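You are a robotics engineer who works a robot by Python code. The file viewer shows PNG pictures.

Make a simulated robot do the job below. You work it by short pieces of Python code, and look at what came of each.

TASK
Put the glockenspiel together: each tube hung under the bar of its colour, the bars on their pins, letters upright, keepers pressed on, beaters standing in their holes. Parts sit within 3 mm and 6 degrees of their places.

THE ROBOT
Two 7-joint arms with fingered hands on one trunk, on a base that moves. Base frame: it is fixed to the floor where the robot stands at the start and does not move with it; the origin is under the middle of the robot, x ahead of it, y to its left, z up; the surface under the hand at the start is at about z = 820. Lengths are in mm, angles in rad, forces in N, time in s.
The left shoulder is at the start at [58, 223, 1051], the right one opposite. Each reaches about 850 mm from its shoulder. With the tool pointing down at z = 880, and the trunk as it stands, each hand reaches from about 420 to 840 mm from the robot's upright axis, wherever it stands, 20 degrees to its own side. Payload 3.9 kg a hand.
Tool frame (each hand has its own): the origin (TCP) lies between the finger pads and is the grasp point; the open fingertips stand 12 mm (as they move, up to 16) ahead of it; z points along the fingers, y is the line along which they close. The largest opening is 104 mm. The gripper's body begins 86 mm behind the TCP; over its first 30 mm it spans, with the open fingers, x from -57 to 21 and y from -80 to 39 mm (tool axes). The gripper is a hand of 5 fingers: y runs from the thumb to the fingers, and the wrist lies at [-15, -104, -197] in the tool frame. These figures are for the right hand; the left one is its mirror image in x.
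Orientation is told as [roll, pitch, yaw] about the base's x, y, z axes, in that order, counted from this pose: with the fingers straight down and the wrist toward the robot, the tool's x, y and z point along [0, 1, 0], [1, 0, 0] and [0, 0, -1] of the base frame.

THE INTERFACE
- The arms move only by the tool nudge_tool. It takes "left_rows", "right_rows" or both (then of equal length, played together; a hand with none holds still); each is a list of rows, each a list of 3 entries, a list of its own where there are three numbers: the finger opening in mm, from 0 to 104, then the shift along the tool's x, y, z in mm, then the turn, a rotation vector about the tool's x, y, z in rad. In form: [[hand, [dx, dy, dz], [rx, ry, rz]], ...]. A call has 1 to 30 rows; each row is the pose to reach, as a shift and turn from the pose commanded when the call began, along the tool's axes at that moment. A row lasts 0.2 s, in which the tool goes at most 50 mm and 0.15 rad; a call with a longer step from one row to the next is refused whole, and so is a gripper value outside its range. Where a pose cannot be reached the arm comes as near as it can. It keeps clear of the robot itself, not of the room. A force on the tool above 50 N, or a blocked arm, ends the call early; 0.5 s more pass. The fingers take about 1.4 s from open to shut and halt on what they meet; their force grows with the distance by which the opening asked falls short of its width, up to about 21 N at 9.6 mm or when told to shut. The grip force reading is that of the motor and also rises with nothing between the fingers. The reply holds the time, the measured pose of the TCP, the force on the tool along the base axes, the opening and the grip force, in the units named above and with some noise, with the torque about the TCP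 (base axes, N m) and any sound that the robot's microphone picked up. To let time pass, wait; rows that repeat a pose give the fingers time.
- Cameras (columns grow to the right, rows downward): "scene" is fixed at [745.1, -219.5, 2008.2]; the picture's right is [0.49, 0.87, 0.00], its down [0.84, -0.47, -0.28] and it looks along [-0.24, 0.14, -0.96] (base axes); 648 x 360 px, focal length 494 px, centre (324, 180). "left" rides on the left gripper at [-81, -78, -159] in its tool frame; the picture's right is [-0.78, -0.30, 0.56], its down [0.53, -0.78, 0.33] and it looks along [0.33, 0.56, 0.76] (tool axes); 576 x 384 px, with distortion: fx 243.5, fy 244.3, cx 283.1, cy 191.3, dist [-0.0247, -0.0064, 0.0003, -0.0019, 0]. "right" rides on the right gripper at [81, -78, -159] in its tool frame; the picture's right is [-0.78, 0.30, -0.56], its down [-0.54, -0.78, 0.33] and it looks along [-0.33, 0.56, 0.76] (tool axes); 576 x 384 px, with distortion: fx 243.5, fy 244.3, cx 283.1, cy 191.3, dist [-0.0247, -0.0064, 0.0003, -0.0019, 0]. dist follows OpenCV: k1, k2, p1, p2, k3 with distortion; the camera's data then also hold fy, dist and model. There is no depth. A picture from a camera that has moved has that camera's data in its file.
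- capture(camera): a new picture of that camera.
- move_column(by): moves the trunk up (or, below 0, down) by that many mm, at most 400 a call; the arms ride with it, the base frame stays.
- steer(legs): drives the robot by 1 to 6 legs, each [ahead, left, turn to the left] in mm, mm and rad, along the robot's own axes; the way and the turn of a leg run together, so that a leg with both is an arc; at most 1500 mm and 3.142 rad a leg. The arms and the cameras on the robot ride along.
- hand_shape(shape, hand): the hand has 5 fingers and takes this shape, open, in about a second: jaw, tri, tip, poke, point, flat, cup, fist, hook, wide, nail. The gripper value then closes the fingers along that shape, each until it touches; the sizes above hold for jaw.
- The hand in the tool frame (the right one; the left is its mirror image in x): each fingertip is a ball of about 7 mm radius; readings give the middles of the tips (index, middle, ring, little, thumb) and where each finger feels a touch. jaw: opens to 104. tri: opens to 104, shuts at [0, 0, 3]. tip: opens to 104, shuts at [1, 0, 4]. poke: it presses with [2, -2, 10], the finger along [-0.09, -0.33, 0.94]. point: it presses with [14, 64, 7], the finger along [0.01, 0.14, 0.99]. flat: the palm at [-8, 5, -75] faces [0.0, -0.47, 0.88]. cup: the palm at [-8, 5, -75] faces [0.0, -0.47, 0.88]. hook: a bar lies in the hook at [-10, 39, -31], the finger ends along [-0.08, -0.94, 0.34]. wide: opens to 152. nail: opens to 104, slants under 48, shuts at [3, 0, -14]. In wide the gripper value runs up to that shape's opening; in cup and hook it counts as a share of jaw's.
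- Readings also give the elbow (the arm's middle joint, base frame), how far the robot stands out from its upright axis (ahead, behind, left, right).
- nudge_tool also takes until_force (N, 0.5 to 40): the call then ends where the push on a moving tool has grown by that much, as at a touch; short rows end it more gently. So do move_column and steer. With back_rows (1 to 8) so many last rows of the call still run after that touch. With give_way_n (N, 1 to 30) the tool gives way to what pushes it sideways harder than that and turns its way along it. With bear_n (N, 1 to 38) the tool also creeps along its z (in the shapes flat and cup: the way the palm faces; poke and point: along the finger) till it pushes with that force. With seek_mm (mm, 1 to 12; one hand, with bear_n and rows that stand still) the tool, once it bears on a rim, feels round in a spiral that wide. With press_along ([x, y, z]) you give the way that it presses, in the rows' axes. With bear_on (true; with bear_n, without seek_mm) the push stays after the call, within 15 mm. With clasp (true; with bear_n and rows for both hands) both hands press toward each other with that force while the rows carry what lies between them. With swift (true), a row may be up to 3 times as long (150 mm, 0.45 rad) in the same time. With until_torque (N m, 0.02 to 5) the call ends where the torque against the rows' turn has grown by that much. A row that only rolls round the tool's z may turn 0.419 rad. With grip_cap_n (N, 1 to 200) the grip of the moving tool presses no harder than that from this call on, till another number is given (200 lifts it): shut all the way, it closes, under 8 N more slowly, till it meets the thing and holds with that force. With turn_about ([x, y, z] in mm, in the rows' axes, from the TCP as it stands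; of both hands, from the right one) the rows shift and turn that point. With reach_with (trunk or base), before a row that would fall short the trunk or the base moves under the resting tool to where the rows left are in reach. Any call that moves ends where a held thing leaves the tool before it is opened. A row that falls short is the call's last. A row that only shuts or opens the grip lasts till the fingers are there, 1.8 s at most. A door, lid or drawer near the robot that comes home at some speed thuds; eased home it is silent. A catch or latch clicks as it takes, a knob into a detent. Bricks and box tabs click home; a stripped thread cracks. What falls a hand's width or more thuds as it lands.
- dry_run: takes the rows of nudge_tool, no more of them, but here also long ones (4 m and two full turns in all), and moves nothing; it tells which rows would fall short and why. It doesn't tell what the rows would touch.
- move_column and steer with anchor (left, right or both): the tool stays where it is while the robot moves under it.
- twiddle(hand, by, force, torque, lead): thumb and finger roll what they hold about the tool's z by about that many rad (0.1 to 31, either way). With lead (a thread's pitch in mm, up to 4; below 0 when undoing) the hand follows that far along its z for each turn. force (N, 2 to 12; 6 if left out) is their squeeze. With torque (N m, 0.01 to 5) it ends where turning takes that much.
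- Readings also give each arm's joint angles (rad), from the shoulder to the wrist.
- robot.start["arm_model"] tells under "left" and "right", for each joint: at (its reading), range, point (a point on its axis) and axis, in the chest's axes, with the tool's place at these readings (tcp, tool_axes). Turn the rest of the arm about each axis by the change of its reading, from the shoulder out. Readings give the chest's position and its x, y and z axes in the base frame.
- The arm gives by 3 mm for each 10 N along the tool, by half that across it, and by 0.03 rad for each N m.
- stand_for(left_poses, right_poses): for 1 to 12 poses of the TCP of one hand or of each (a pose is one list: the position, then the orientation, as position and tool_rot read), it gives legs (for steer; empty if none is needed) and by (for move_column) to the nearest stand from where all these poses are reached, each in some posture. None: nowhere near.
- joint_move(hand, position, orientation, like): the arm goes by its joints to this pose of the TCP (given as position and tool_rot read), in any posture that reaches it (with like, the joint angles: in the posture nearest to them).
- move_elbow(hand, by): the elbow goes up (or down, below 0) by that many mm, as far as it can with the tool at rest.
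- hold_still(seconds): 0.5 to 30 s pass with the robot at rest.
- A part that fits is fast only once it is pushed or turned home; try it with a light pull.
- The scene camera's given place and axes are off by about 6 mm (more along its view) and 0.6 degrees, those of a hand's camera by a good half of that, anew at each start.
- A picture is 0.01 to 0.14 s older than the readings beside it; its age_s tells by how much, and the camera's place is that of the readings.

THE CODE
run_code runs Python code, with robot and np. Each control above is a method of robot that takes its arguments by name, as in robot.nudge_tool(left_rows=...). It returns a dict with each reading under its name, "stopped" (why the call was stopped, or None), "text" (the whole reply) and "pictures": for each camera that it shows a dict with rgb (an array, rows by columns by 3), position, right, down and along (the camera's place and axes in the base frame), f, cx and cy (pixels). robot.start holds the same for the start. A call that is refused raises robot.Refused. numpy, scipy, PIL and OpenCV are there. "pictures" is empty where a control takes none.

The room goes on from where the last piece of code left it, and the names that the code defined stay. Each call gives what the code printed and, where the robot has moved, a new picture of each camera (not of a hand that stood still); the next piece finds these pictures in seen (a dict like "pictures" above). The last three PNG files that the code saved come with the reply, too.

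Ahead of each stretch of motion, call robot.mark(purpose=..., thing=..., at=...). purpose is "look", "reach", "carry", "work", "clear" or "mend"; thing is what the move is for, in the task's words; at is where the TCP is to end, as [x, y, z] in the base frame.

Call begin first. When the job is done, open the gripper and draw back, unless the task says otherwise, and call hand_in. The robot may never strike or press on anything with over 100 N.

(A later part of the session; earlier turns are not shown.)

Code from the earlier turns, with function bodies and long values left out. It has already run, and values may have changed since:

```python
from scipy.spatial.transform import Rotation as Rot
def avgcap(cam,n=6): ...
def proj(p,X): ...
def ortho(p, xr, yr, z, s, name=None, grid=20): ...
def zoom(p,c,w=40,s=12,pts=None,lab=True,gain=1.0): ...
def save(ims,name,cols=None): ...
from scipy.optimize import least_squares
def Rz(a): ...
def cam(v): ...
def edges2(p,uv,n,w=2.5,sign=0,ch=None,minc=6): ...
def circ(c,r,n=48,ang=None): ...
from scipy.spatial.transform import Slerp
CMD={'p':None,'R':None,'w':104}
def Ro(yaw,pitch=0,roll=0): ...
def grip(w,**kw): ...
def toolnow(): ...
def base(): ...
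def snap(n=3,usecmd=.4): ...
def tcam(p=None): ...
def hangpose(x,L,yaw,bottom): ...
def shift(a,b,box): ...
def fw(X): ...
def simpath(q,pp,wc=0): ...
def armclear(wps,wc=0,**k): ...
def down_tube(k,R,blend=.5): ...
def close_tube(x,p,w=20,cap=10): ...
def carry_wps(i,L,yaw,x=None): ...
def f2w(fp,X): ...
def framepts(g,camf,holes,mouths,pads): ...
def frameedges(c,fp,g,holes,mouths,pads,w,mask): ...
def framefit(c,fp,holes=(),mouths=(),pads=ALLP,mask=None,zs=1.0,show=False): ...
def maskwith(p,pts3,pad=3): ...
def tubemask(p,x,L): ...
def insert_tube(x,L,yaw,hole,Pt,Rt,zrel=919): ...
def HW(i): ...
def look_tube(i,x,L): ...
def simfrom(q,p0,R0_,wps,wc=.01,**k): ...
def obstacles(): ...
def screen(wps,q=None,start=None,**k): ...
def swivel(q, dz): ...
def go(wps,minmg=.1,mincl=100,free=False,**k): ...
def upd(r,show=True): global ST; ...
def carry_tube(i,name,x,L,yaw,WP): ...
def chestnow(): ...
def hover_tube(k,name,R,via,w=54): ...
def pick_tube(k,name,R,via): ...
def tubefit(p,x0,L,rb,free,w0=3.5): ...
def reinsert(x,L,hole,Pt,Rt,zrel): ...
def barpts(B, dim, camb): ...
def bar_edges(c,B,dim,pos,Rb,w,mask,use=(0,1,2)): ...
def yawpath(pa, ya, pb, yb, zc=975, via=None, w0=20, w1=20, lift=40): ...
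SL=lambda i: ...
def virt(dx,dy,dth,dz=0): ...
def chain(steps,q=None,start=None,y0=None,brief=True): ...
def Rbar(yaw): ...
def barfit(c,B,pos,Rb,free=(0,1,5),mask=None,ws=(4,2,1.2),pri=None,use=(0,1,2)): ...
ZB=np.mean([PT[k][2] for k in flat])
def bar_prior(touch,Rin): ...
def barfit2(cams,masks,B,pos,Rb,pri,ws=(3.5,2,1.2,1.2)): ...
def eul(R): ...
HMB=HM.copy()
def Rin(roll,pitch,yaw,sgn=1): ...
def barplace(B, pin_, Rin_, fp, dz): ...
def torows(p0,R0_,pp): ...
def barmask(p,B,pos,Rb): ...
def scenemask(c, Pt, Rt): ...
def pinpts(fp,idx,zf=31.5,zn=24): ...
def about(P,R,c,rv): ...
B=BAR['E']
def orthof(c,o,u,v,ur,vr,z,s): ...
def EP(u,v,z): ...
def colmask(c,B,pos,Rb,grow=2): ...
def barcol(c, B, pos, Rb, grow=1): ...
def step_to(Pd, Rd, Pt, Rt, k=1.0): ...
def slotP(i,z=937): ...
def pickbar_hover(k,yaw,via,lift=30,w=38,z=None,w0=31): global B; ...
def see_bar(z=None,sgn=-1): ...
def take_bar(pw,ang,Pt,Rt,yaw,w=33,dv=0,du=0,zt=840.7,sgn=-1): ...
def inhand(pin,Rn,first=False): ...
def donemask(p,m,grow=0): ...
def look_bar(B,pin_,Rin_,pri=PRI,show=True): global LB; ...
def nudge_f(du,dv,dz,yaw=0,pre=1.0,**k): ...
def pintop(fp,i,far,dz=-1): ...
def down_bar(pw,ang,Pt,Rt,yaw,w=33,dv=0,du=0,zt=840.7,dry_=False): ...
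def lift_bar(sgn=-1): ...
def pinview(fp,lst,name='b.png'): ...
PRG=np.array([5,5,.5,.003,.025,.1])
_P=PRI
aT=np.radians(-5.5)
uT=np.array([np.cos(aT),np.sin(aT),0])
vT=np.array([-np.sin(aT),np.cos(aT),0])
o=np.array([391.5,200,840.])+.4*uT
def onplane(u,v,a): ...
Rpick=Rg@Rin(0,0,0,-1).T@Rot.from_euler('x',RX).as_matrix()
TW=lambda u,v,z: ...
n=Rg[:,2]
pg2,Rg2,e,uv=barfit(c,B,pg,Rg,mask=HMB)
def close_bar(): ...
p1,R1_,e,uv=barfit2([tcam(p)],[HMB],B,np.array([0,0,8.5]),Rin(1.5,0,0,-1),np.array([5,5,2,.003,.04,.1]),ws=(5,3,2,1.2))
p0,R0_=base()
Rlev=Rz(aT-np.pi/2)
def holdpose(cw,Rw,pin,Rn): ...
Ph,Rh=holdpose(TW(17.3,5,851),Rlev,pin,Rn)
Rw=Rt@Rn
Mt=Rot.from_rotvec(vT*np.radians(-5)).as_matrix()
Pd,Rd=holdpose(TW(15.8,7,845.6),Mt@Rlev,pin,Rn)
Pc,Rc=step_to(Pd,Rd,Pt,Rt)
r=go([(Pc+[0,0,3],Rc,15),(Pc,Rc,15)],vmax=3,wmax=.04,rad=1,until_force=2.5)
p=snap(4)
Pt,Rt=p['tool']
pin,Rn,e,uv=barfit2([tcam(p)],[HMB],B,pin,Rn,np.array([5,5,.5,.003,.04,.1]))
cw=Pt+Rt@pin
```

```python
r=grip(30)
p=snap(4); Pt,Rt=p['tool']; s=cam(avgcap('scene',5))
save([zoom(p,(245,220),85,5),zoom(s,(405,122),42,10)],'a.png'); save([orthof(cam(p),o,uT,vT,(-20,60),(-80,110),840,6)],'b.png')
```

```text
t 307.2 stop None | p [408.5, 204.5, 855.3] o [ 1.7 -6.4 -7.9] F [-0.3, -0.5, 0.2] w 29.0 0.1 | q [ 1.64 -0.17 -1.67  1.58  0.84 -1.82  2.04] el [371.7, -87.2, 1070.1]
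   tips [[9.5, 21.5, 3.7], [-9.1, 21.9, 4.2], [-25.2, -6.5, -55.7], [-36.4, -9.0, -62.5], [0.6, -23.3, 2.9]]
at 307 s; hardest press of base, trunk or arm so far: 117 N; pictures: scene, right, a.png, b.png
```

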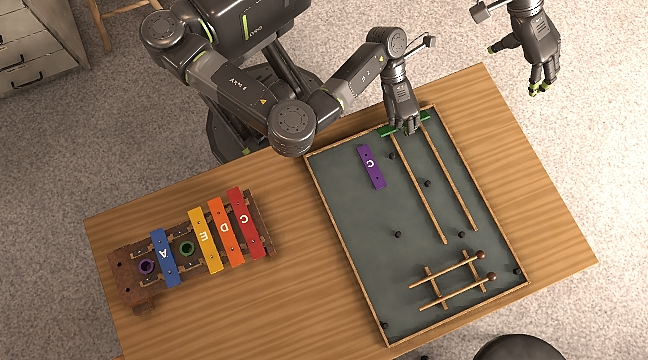

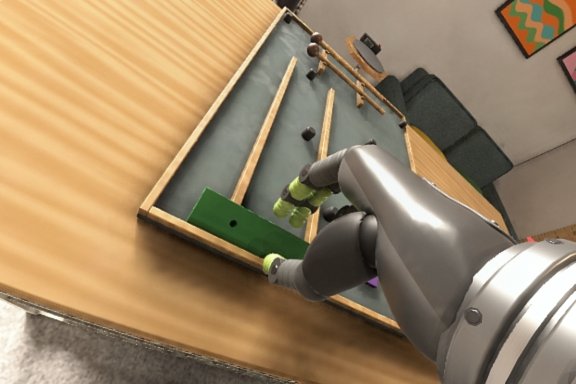

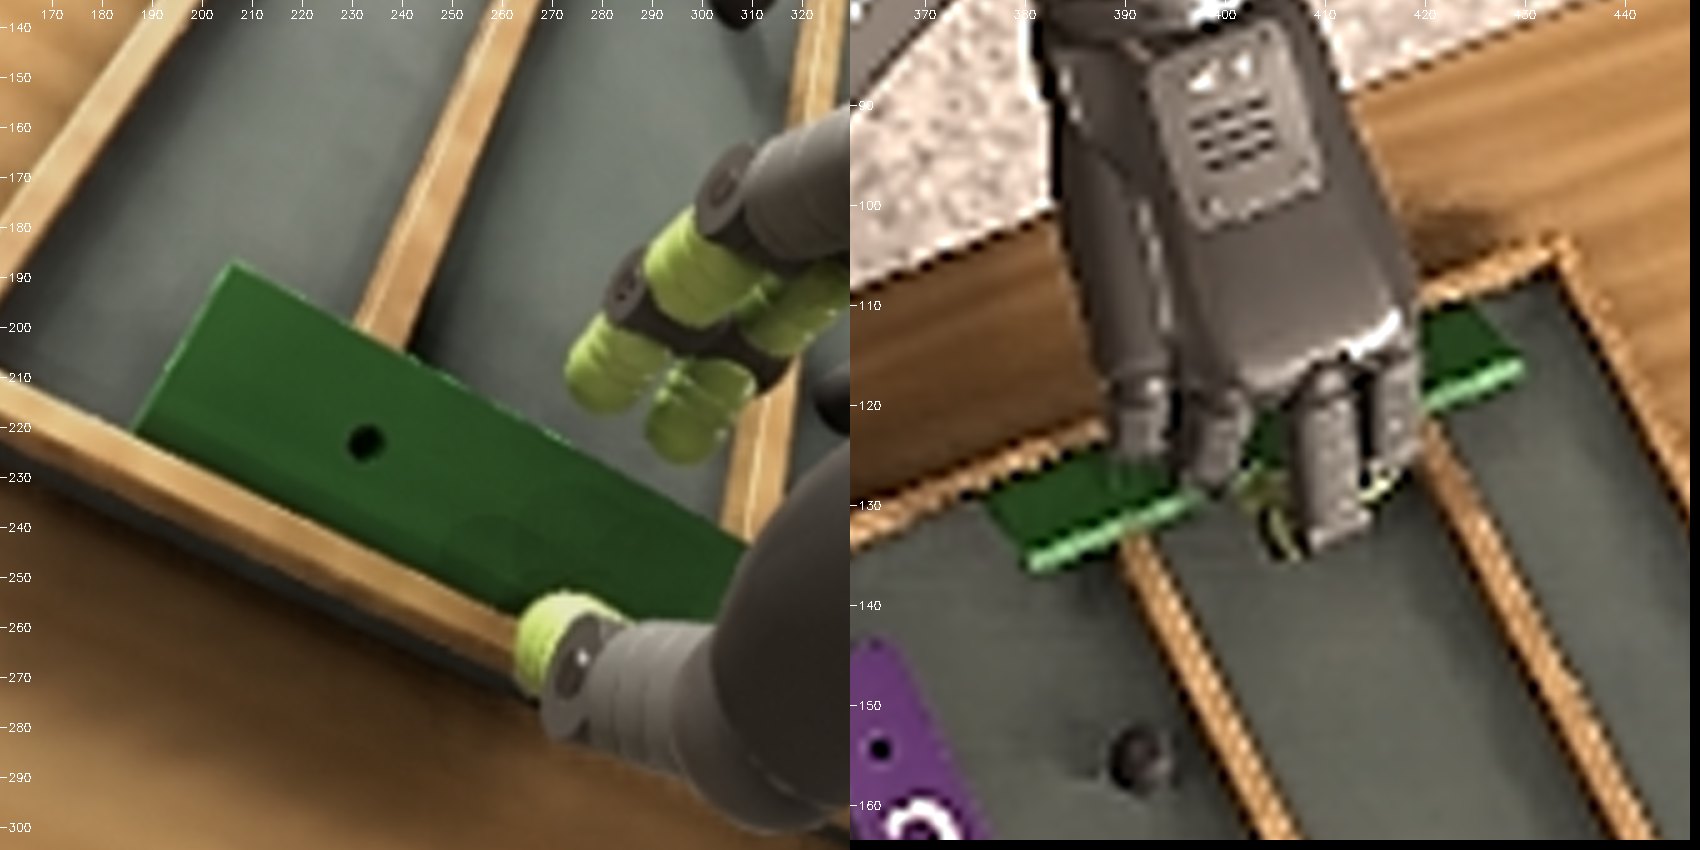

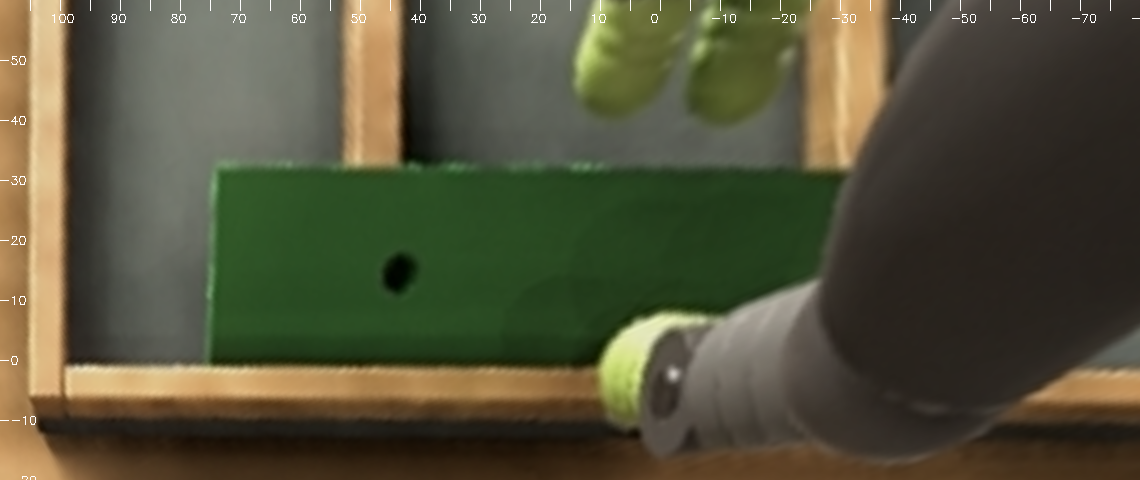

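```python
U0=-1.3
def byfinger(cu,h,tilt=5,v=5.5,tip=(0,25.3,3.7)):
    R=Rot.from_rotvec(vT*np.radians(tilt)).as_matrix()@Ro(np.degrees(aT)); return TW(cu+U0,v,830+h)-R@np.array(tip),R
p0,R0_=base(); off=p0-Pt
P=[byfinger(*a) for a in ((40,22),(38,9.2))]; print(screen([(a+off,R,38) for a,R in P]))
r=go([(P[0][0]+off,P[0][1],38),(P[1][0]+off,P[1][1],38)],vmax=4,wmax=.05,rad=1.5,until_force=3); print(r.get('right_touch'))
Pt,Rt=toolnow(); T=Pt+np.array(r['right_fingertips'])[[0,1,4]]@Rt.T; print('tips u',((T-o)@uT-U0).round(1),'h',(T[:,2]-830).round(1))
```

```text
{'elbow': 198, 'link': 196, 'mg': np.float64(0.21), 'j': 6, 'err': np.float64(0.0), 'q': array([ 1.62, -0.13, -1.61,  1.51,  0.97, -1.73,  1.9 ]), 'el': array([ 378.,  -99., 1063.])}
t 309.4 stop None | p [403.6, 205.6, 843.5] o [ 0.1  5.  -5.5] F [0.0, 1.1, -0.1] w 37.8 0.1 | q [ 1.6  -0.13 -1.59  1.52  0.95 -1.75  1.9 ] el [377.9, -99.7, 1057.6]
None
tips u [ 37.6  37.7 -14.6] h [ 6.3  6.  13.4]
at 309 s; hardest press of base, trunk or arm so far: 117 N; pictures: scene, right
```

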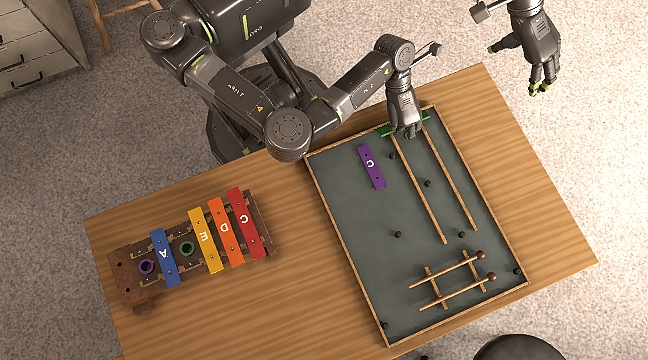

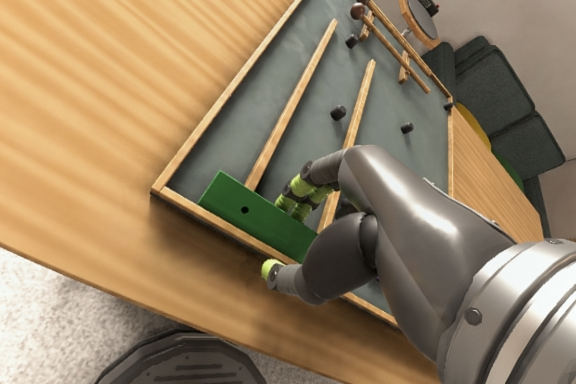

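```python
p0,R0_=base(); tipm=np.array(r['right_fingertips'])[:2].mean(0); Cm=Pt+Rt@tipm
def rel(cu,h): return p0+(TW(cu+U0,(Cm-o)@vT,830+h)-Cm),R0_,38
r=go([rel(33,8),rel(29,13),rel(23,17.3),rel(17,19.3),rel(13,20)],vmax=3,rad=1,until_force=4); print(r.get('right_touch'))
p=snap(4); Pt,Rt=p['tool']; T=Pt+np.array(r['right_fingertips'])[[0,1,4]]@Rt.T; print('tips u',((T-o)@uT-U0).round(1),'h',(T[:,2]-830).round(1))
s=cam(avgcap('scene',5)); save([zoom(p,(245,220),85,5),zoom(s,(405,122),42,10)],'a.png')
```

```text
t 312.2 stop None | p [380.3, 206.8, 857.8] o [ 0.1  5.  -5.5] F [0.7, 0.2, 0.1] w 37.7 0.1 | q [ 1.62 -0.15 -1.58  1.57  0.98 -1.8   1.96] el [374.7, -94.1, 1065.6]
None
tips u [ 13.8  13.9 -38.4] h [21.5 21.2 28.6]
at 312 s; hardest press of base, trunk or arm so far: 117 N; pictures: scene, right, a.png
```

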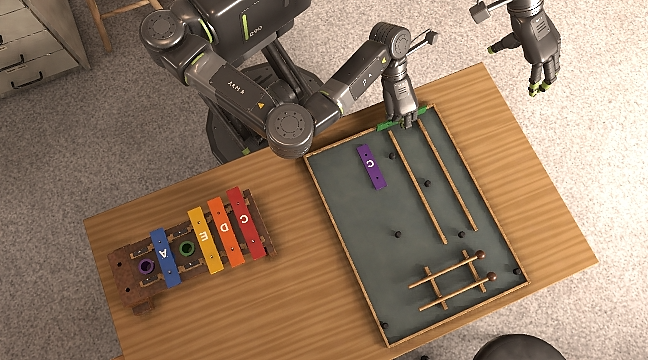

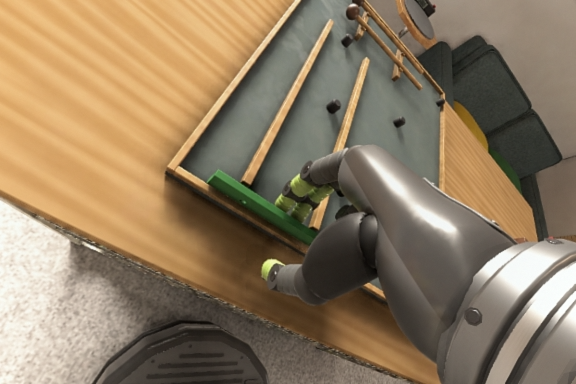

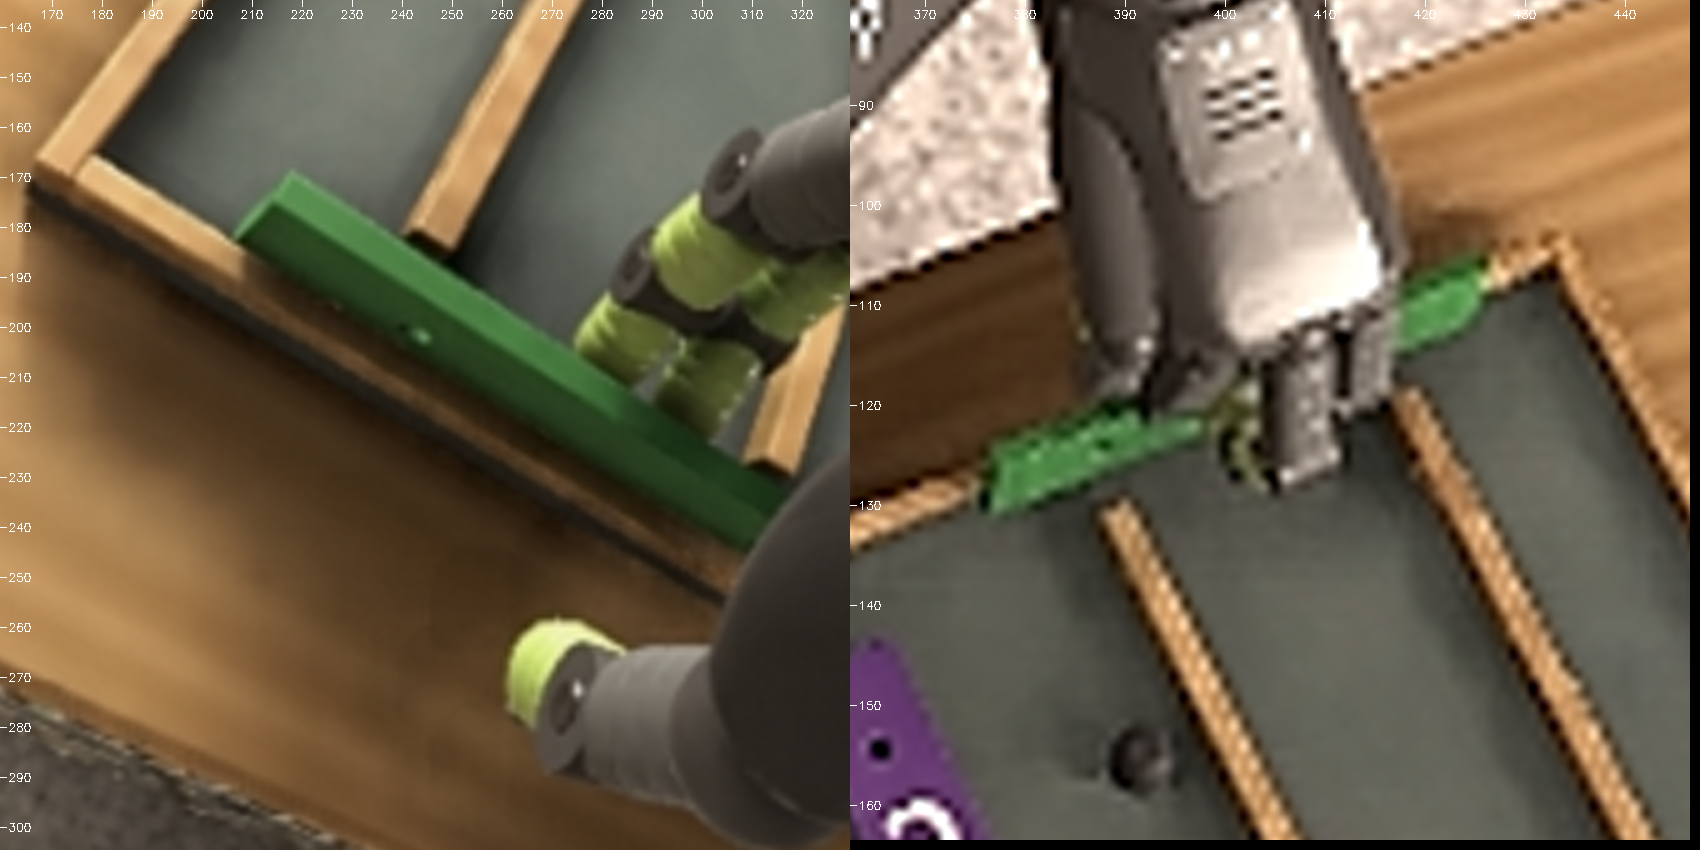

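```python
Pd=TW(2.7+U0,5.4,830+20.5+3.3); Rd=Rbar(np.degrees(aT)); Pc,Rc=step_to(Pd,Rd,Pt,Rt)
r=go([(Pc,Rc,14)],vmax=2.5,hold=1); print(r.get('right_touch'),np.array(r['right_fingertips'])[[0,1,4]])
r=grip(0,grip_cap_n=8); print(r.get('right_touch'))
p=snap(4); s=cam(avgcap('scene',5)); save([zoom(p,(255,225),85,5),zoom(s,(405,122),42,10)],'a.png')
```

```text
t 314.5 stop None | p [394.3, 205.9, 854.8] o [ 0.1 -1.1 -5.6] F [-0.1, 0.1, -0.5] w 13.1 0.0 | q [ 1.63 -0.17 -1.63  1.58  0.91 -1.81  1.98] el [375.0, -90.6, 1067.7]
None [[  8.1  12.8   4.8]
 [ -9.1  13.8   2.9]
 [  0.8 -11.4   2.7]]
t 315.8 stop None | p [394.7, 205.9, 854.4] o [ 0.1 -1.2 -5.6] F [0.7, 0.4, 0.4] w 2.2 8.1 | q [ 1.63 -0.17 -1.63  1.58  0.9  -1.81  1.98] el [375.0, -90.6, 1067.7]
   tips [[8.7, 7.4, 3.9], [-8.8, 8.0, 4.3], [-25.0, -6.8, -59.8], [-36.6, -7.3, -65.3], [1.0, -7.4, 3.0]]
[[9.8, 3.4, 4.7], [-9.2, 3.1, 4.5], None, None, [0.2, -2.5, 2.4]]
at 316 s; hardest press of base, trunk or arm so far: 117 N; pictures: scene, right, a.png
```

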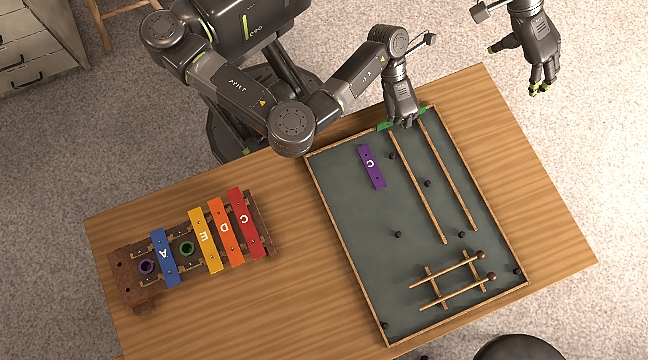

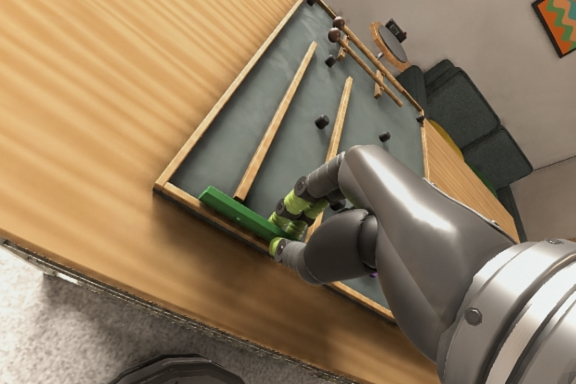

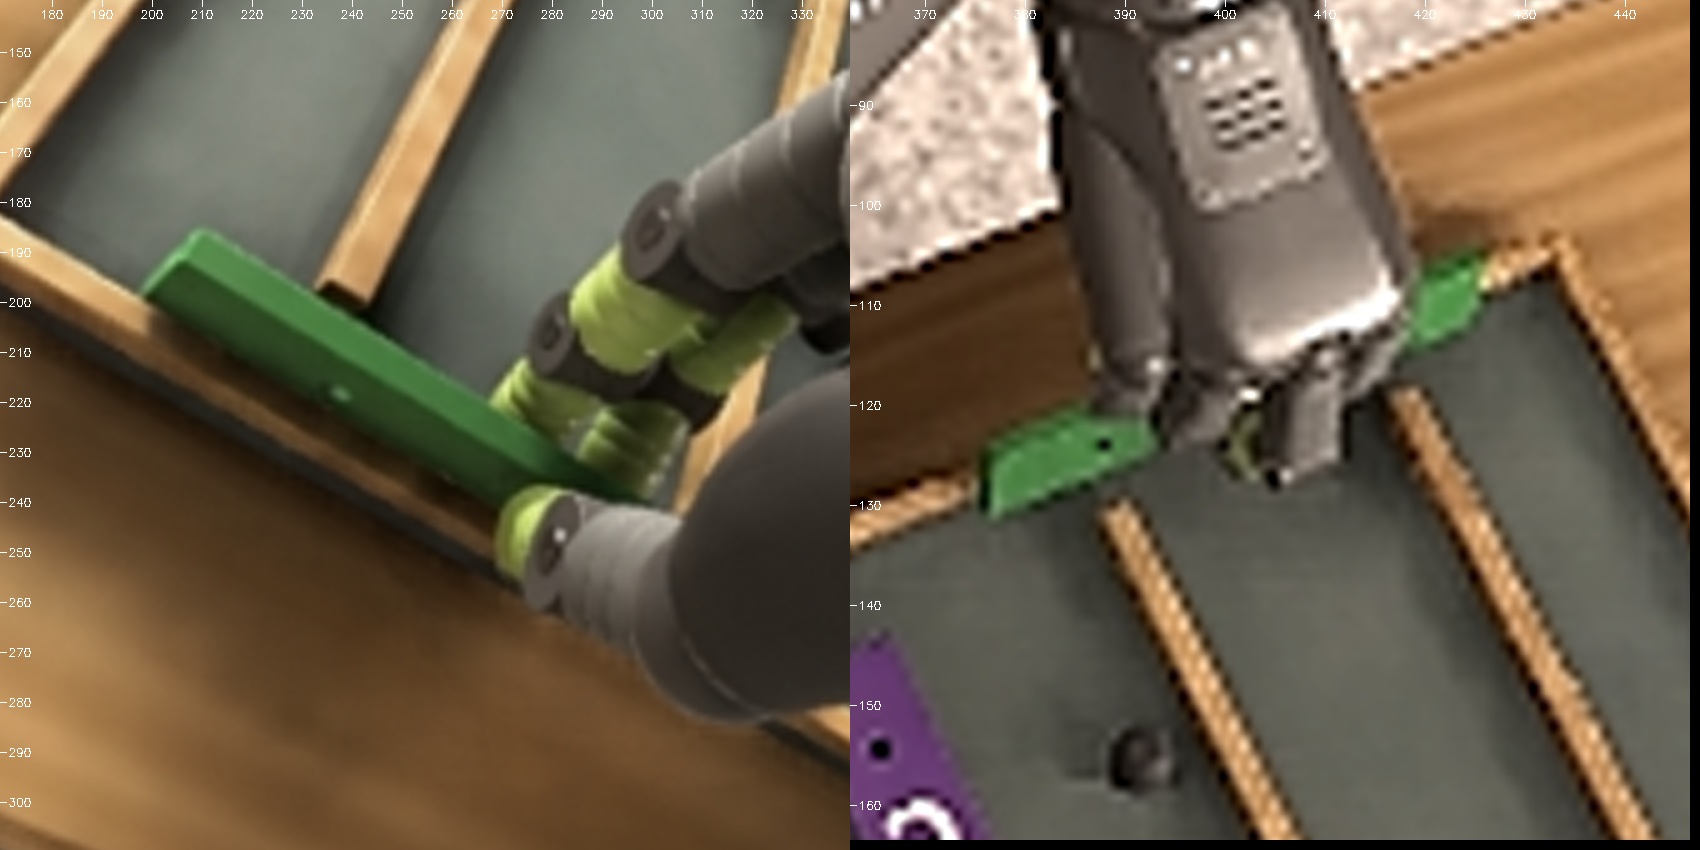

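```python
p0,R0_=base(); Pt,Rt=toolnow(); dzb=Pt[2]-830; print('lower edge below TCP',dzb)
Rl=Ro(85,-20); E0=np.array([572,24,830.]); Pl=E0-Rl[:,2]*dzb+[0,0,1.2]
wp=[(p0+4*uT+[0,0,36],R0_,0),(np.array([470,130,896.]),Ro(30),0),(Pl+[-5,8,32],Ro(85,-10),0),(Pl+[0,0,8],Rl,0)]
sc=screen(wp+[(Pl,Rl,0)]); print(Pl,sc)
r=go(wp,vmax=26,wmax=.11,rad=14); print(r.get('right_touch'))
r=go([(Pl-[0,0,3],Rl,0)],vmax=3,until_force=2); print(r.get('right_touch'))
p=snap(3); save([zoom(p,(255,225),85,5)],'a.png')
```

```text
lower edge below TCP 24.52543141733736
[571.26892093  15.64372803 854.24636692] {'elbow': 96, 'link': 75, 'mg': np.float64(0.18), 'j': 6, 'err': np.float64(0.0), 'q': array([ 1.35,  0.7 , -1.28,  1.39,  2.03, -0.84, -0.92]), 'el': array([ 358., -366., 1006.])}
Traceback (most recent call last):
  File "code157", line 5, in <module>
    r=go(wp,vmax=26,wmax=.11,rad=14); print(r.get('right_touch'))
  File "code64", line 5, in go
    if sc_['mg']<minmg or sc_['elbow']<mincl or sc_['link']<mincl-20 or sc_['err']>.5: raise RuntimeError('screen: %s'%sc_)
                                                                                       ^^^^^^^^^^^^^^^^^^^^^^^^^^^^^^^^^^^^
RuntimeError: screen: {'elbow': 98, 'link': 79, 'mg': np.float64(0.19), 'j': 6, 'err': np.float64(0.0), 'q': array([ 1.36,  0.7 , -1.28,  1.4 ,  2.03, -0.84, -0.9 ]), 'el': array([ 359., -366., 1009.])}
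at 316 s; hardest press of base, trunk or arm so far: 117 N; pictures: none, as the robot has not moved
```

```python
for yaw,E0 in ((20,(590,55)),(35,(580,40)),(50,(575,30)),(10,(595,55)),(35,(560,20))):
    Rl=Ro(yaw,-20); E0=np.r_[E0,830.]; Pl=E0-Rl[:,2]*dzb+[0,0,1.2]
    wp=[(p0+4*uT+[0,0,36],R0_,0),(np.array([480,135,896.]),Ro(yaw/2,-3),0),(Pl+[-5,8,32],Ro(yaw,-12),0),(Pl+[0,0,8],Rl,0),(Pl,Rl,0)]
    sc=screen(wp); Pk=E0-15*Ro(yaw)[:,1]+[0,0,11]
    s2=screen([(Pk+[0,0,20],Rbar(yaw),30),(Pk,Rbar(yaw),30)],q=sc['q'],start=(Pl,Rl))
    s3=screen(yawpath(Pk,yaw,slotP(4,972),85,via=[500,-150,972])+[(slotP(4),Ro(85),15)],q=s2['q'],start=(Pk,Rbar(yaw)))
    print(yaw,E0,[(a['elbow'],a['link'],a['mg'],a['j']) for a in (sc,s2,s3)])
```

```text
20 [590.  55. 830.] [(131, 116, np.float64(0.18), 6), (136, 124, np.float64(0.72), 4), (160, 154, np.float64(0.44), 6)]
35 [580.  40. 830.] [(126, 101, np.float64(0.18), 6), (134, 112, np.float64(0.68), 4), (167, 154, np.float64(0.45), 6)]
50 [575.  30. 830.] [(131, 95, np.float64(0.18), 6), (140, 107, np.float64(0.73), 4), (169, 152, np.float64(0.44), 6)]
10 [595.  55. 830.] [(138, 128, np.float64(0.18), 6), (144, 134, np.float64(0.73), 6), (159, 155, np.float64(0.45), 6)]
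35 [560.  20. 830.] [(132, 101, np.float64(0.18), 6), (139, 111, np.float64(0.57), 4), (168, 151, np.float64(0.44), 6)]
at 316 s; hardest press of base, trunk or arm so far: 117 N; pictures: none, as the robot has not moved
```

```python
yaw=20; Rl=Ro(yaw,-20); E0=np.array([592,55,830.]); Pl=E0-Rl[:,2]*dzb+[0,0,1.2]
wp=[(p0+4*uT+[0,0,36],R0_,0),(np.array([480,135,896.]),Ro(yaw/2,-3),0),(Pl+[-5,4,32],Ro(yaw,-12),0),(Pl+[0,0,7],Rl,0)]
r=go(wp,vmax=26,wmax=.11,rad=14); print(r.get('right_touch'))
r=go([(Pl-[0,0,3],Rl,0)],vmax=3,until_force=2); print(r.get('right_touch'))
p=snap(3); save([zoom(p,(255,225),85,5)],'a.png')
```

```text
t 319.2 stop None | p [585.7, 52.7, 862.1] o [  0.2 -20.3  20. ] F [-0.7, 0.0, 0.1] w 0.9 8.6 | q [ 1.58  0.54 -1.69  1.82  0.44 -1.13  1.46] el [387.7, -315.9, 1055.5]
[[8.6, 2.7, 4.2], [-9.4, 4.2, 4.3], None, None, [-1.0, -3.3, 3.1]]
t 320.9 stop stopped in row 5 (right hand): the force on the tool changed by as much as was asked; the commanded pose now lies on the row's line, as far along as the tool got | p [584.7, 52.8, 853.4] o [  0.3 -20.3  20. ] F [0.8, -0.2, 1.5] w 1.0 8.2 | q [ 1.59  0.54 -1.71  1.82  0.42 -1.12  1.48] el [385.3, -315.8, 1054.2]
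[[9.3, 2.9, 5.0], [-9.4, 3.3, 4.3], None, None, [0.4, -3.5, 3.4]]
at 321 s; hardest press of base, trunk or arm so far: 117 N; pictures: scene, right, a.png
```

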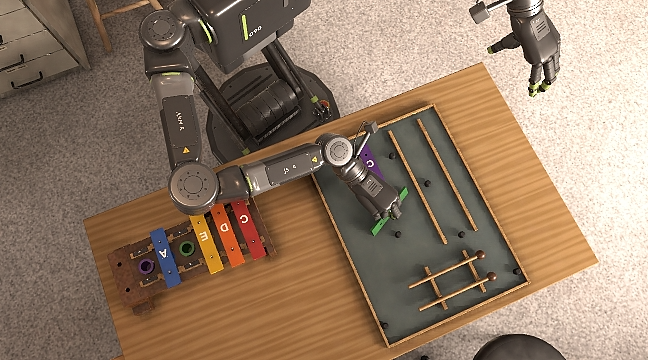

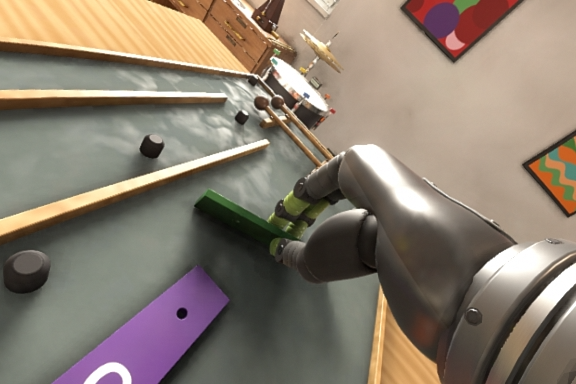

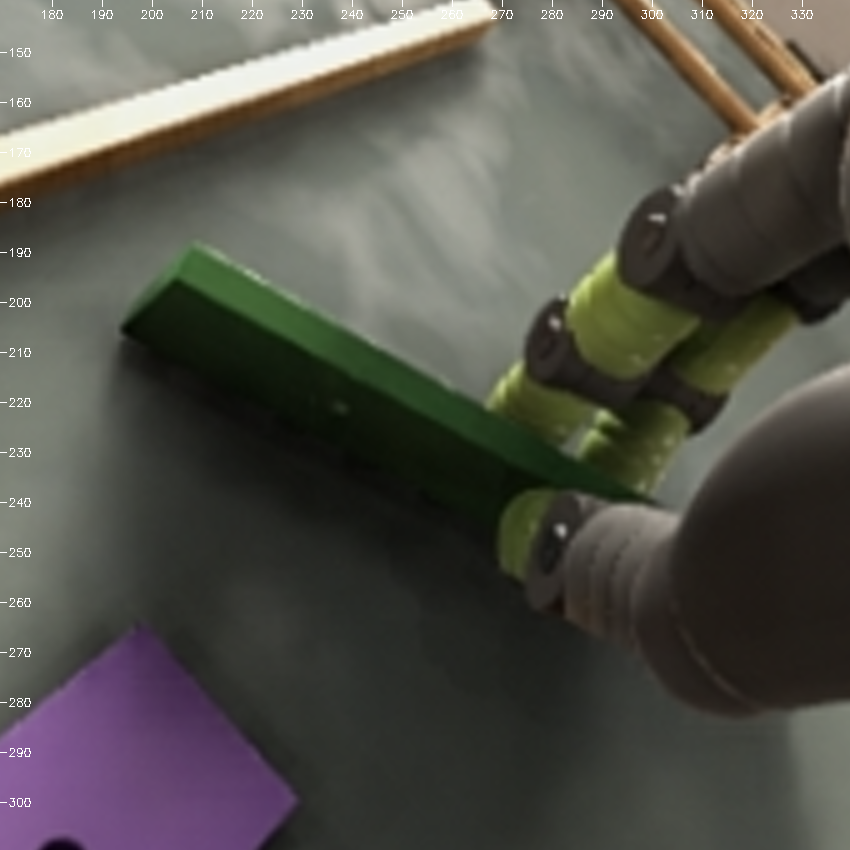

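```python
p0,R0_=base(); dT=Ro(yaw)[:,1]
r=go([(p0-2*dT,R0_,30),(p0-9*dT+[0,0,1],R0_,34),(np.r_[(E0-16*dT)[:2],862],Rbar(yaw),34)],vmax=3,wmax=.06,rad=1,hold=2)
p=snap(4); Pt,Rt=p['tool']; s=cam(avgcap('scene',5))
save([zoom(p,(255,235),100,4),ortho(cam(p),(500,680),(-30,150),ZB,4.4)],'a.png')
```

```text
t 323.7 stop None | p [577.7, 52.2, 859.5] o [-0.1 -1.4 20.1] F [-1.0, -0.1, 0.2] w 35.1 0.0 | q [ 1.69  0.46 -1.67  1.63  0.95 -1.15  1.18] el [391.2, -289.8, 1090.1]
at 324 s; hardest press of base, trunk or arm so far: 117 N; pictures: scene, right, a.png
```

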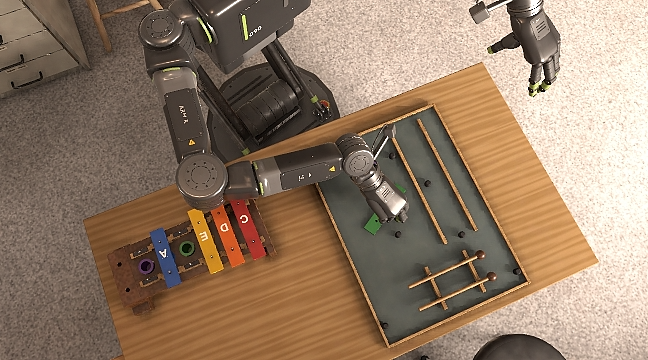

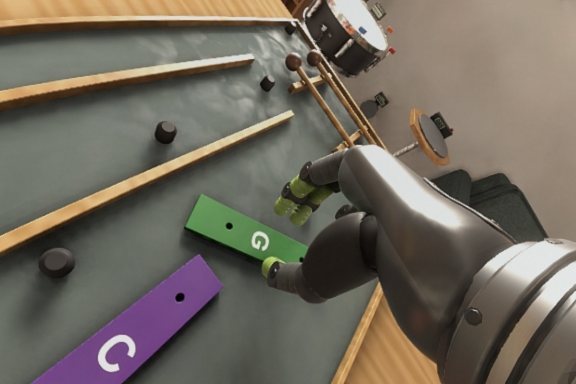

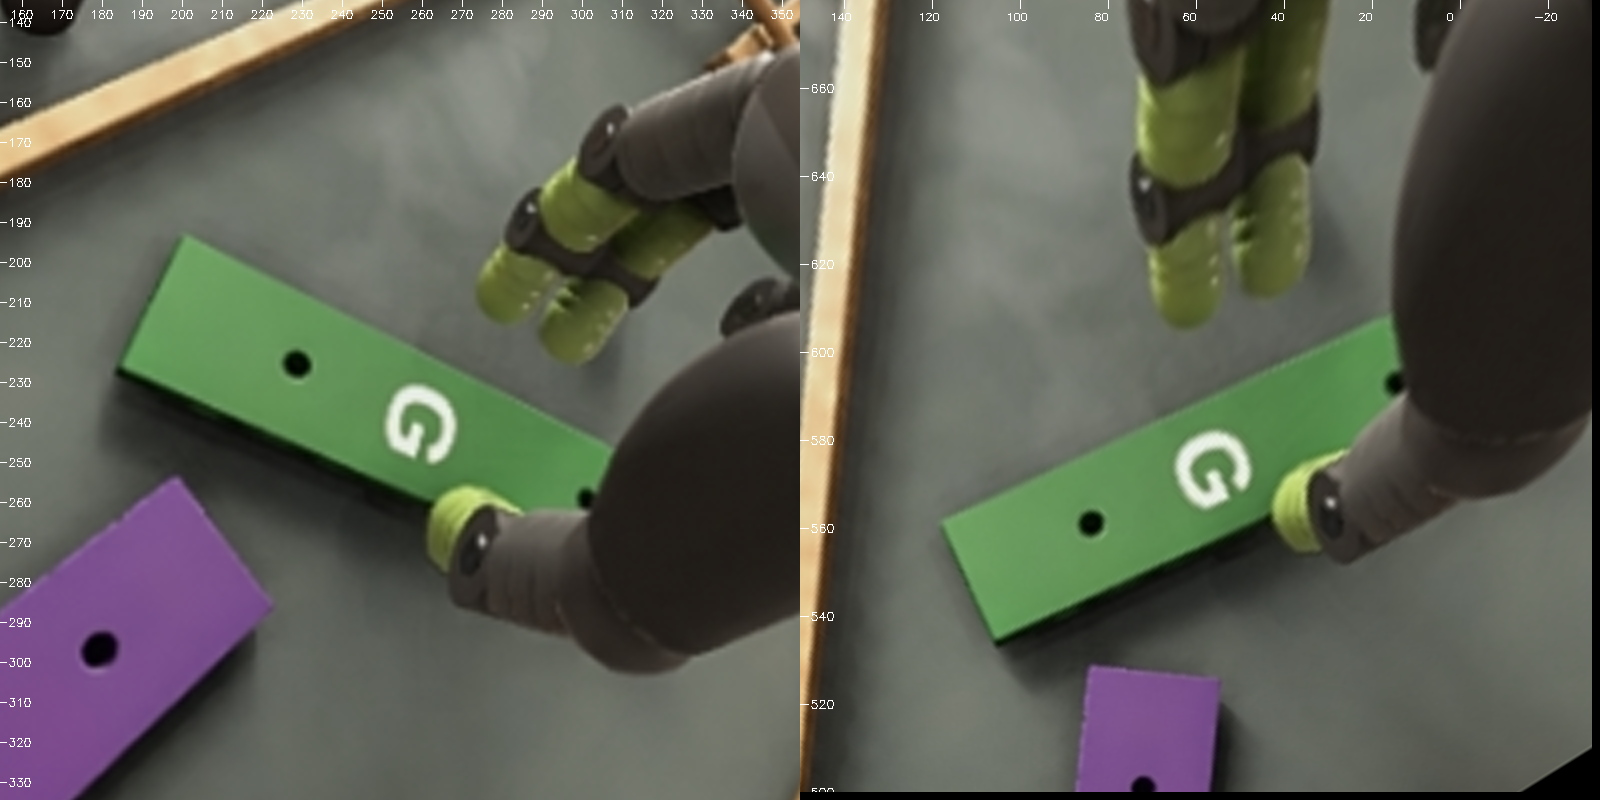

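```python
B['pos']=np.array([577,49.2,ZB]); B['ang']=-65.3
pw,ang,Pt,Rt=see_bar()
robot.mark(purpose='reach',thing='green G bar',at=[577,49,841])
r=down_bar(pw,ang,Pt,Rt,ang+90,w=34,du=-1.5)
r=close_bar()
```

```text
bar [576.27  48.86 834.85] -66.23 (np.float64(0.15), 63) tool [576.63  50.45 860.54] in tool [-1.3  -1.53 25.66]
{'elbow': 146, 'link': 137, 'mg': np.float64(0.87), 'j': 2, 'err': np.float64(0.0), 'q': array([ 1.65,  0.47, -1.69,  1.62,  0.93, -1.07,  1.12]), 'el': array([ 394., -295., 1075.])}
t 325.7 stop stopped in row 7 (right hand): the force on the tool changed by as much as was asked; the commanded pose now lies on the row's line, as far along as the tool got | p [577.9, 50.4, 840.9] o [ 0.1 -0.9 23.5] F [0.0, -0.2, 1.0] w 35.0 0.1 | q [ 1.66  0.47 -1.68  1.61  0.94 -1.09  1.11] el [395.0, -292.9, 1074.4]
t 327.2 stop None | p [577.6, 50.7, 841.4] o [ 0.1 -1.1 23.4] F [0.2, 0.3, 4.7] w 22.4 5.3 | q [ 1.65  0.47 -1.68  1.61  0.94 -1.09  1.12] el [395.0, -292.9, 1074.4]
   tips [[9.3, 17.6, 3.4], [-9.7, 17.0, 3.5], [-25.0, -6.5, -60.8], [-36.7, -7.6, -67.1], [0.2, -20.4, 2.2]]
t 328.4 stop None | p [577.9, 50.5, 844.7] o [-0.1 -1.  23.4] F [1.5, -0.6, 3.0] w 19.3 6.9 | q [ 1.66  0.47 -1.68  1.61  0.94 -1.09  1.11] el [393.7, -293.5, 1078.5]
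[[9.0, 13.7, 2.6], [-9.4, 16.1, 3.1], [-25.0, -5.7, -63.4], [-37.3, -6.0, -69.6], [-0.1, -16.0, 2.3]]
t 329.4 stop None | p [577.6, 50.6, 844.8] o [-0.1 -1.  23.4] F [-0.6, 0.5, 2.0] w 19.2 7.8 | q [ 1.66  0.47 -1.68  1.61  0.94 -1.09  1.11] el [393.7, -293.5, 1078.5]
[[9.0, 13.7, 2.6], [-7.6, 16.2, 3.8], [-25.3, -4.6, -65.4], [-36.6, -5.6, -69.7], [-0.1, -16.0, 2.3]]
touch [[12.4, 13.0, 10.8], [-5.8, 12.7, 9.7], None, None, [-4.9, -17.5, 10.2]]
at 329 s; hardest press of base, trunk or arm so far: 117 N; pictures: scene, right, a.png
```

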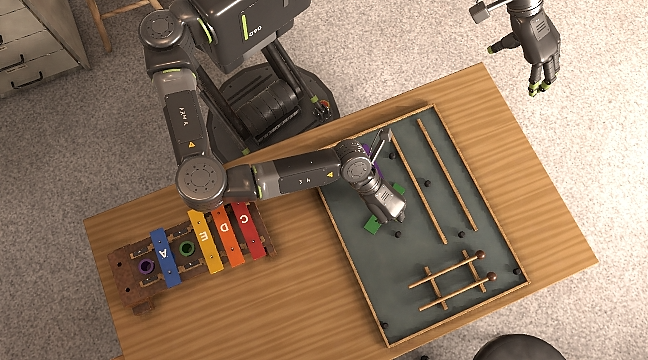

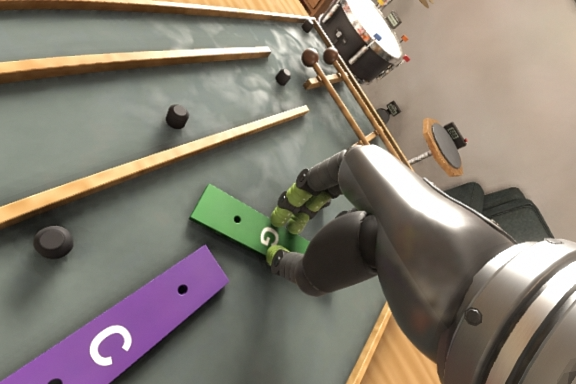

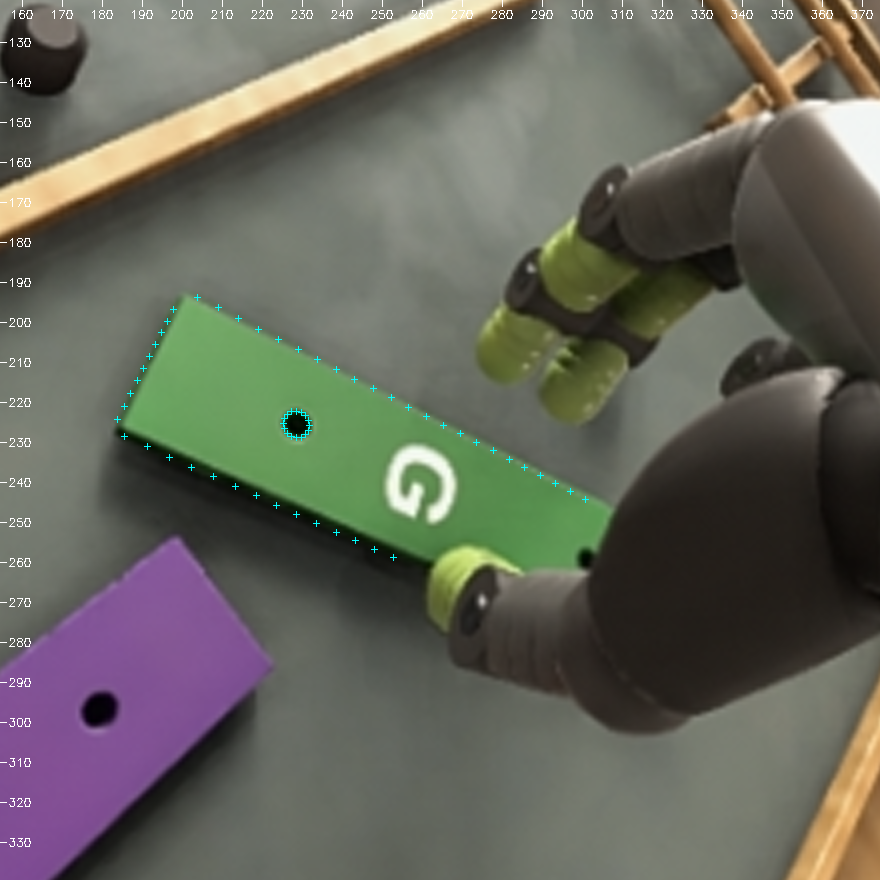

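```python
def topfit(cams,masks,B,pos,Rb,pri,ws=(1.6,1.2,1.0)):
    L,W,t,rh,sp=B['dim']; P=[];N=[];S=[]
    for n_,h,tt,l_,m_ in (([1,0,0],L/2,[0,1,0],W/2,10),([-1,0,0],L/2,[0,1,0],W/2,10),([0,1,0],W/2,[1,0,0],L/2,40),([0,-1,0],W/2,[1,0,0],L/2,40)):
        n_=np.array(n_,float); P.append(h*n_+np.outer(np.linspace(-1,1,m_)*(l_-2.5),tt)); N.append(np.tile(n_,(m_,1))); S+=[0]*m_
    for s_ in (1,-1):
        c_,n_=circ([s_*sp/2,0,0],rh,16); P.append(c_); N.append(n_); S+=[1]*16
    P=np.concatenate(P); N=np.concatenate(N); S=np.array(S); x=np.zeros(6); pose=lambda x:(pos+Rb@x[:3],Rb@Rot.from_rotvec(x[3:]).as_matrix())
    for w in ws:
        p_,R_=pose(x); E=[]
        for c_,mk in zip(cams,masks):
            Pw=P@R_.T+p_; Nw=N@R_.T; Tw=np.cross(N,[0,0,1.])@R_.T; uv=proj(c_,Pw); t_=proj(c_,Pw+.1*Tw)-uv; t_/=np.linalg.norm(t_,axis=1,keepdims=True)+1e-12; nn=np.c_[t_[:,1],-t_[:,0]]; nn*=np.sign(((proj(c_,Pw+.1*Nw)-uv)*nn).sum(1))[:,None]
            e_,_,ok=edges2(c_,uv,nn,w,0,None,10); q=np.clip(uv.round().astype(int),0,[mk.shape[1]-1,mk.shape[0]-1]); ok&=mk[q[:,1],q[:,0]]==0
            E.append((P[ok],e_[ok],nn[ok]))
        def f(y):
            p_,R_=pose(y); return np.concatenate([((proj(c_,a@R_.T+p_)-e_)*nn).sum(1) for c_,(a,e_,nn) in zip(cams,E)]+[y/pri*.35])
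        sol=least_squares(f,x,loss='soft_l1',f_scale=.25,x_scale=[1,1,1,.02,.02,.02]); x=sol.x
    p_,R_=pose(x); return p_,R_,(round(np.median(abs(sol.fun)),2),[len(a[0]) for a in E]),[proj(c_,a[0]@R_.T+p_) for c_,a in zip(cams,E)]
PRI=PRG
pin,Rn=lift_bar(); PRI=_P
p=snap(4); Pt,Rt=p['tool']; s=cam(avgcap('scene',6))
p1,R1_,e,uv=topfit([tcam(p)],[HMB],B,pin,Rin(1,0,-2,-1),PRG); print('top hand',p1.round(2),eul(R1_),e)
pw_,Rw_,e,uv2=topfit([s],[barcol(s,B,None,None,2)],B,Pt+Rt@p1,Rt@R1_,np.array([5,5,.01,1e-4,1e-4,.1])); print('top scene',((pw_-Pt)@Rt).round(2),eul(Rt.T@Rw_),e)
save([zoom(p,(255,225),75,6,pts=uv[0])],'b.png')
```

```text
t 330.4 stop None | p [578.1, 49.5, 847.7] o [-0.1 -1.  23.4] F [0.6, 0.2, -1.1] w 18.8 8.1 | q [ 1.66  0.47 -1.67  1.62  0.95 -1.1   1.11] el [393.1, -293.6, 1077.3]
t 331.9 stop None | p [578.9, 49.9, 868.4] o [-0.1 -1.  23.4] F [0.1, -0.3, 0.3] w 18.8 8.2 | q [ 1.69  0.48 -1.65  1.62  0.99 -1.13  1.09] el [394.7, -295.2, 1085.7]
[[9.0, 13.7, 2.6], [-7.6, 16.2, 3.8], [-25.3, -4.6, -65.4], [-36.6, -5.6, -69.7], [-0.1, -14.8, 2.1]] [[13.9, 12.2, 11.3], [-7.2, 14.2, 10.8], None, None, [-4.5, -15.5, 10.0]]
hand [-0.91 -1.89  9.87] [ 0.08 -0.86 -2.85] (np.float64(0.16), [49])
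scene [-1.05 -2.26  9.87] [ 0.09 -0.86 -3.25] (np.float64(0.21), 54)
top hand [-1.29 -0.94 10.7 ] [ 1.03 -1.09 -3.26] (np.float64(0.09), [59])
top scene [-0.3  -1.46 10.71] [ 1.05 -1.08 -3.93] (np.float64(0.1), [59])
at 332 s; hardest press of base, trunk or arm so far: 117 N; pictures: scene, right, a.png, b.png
```

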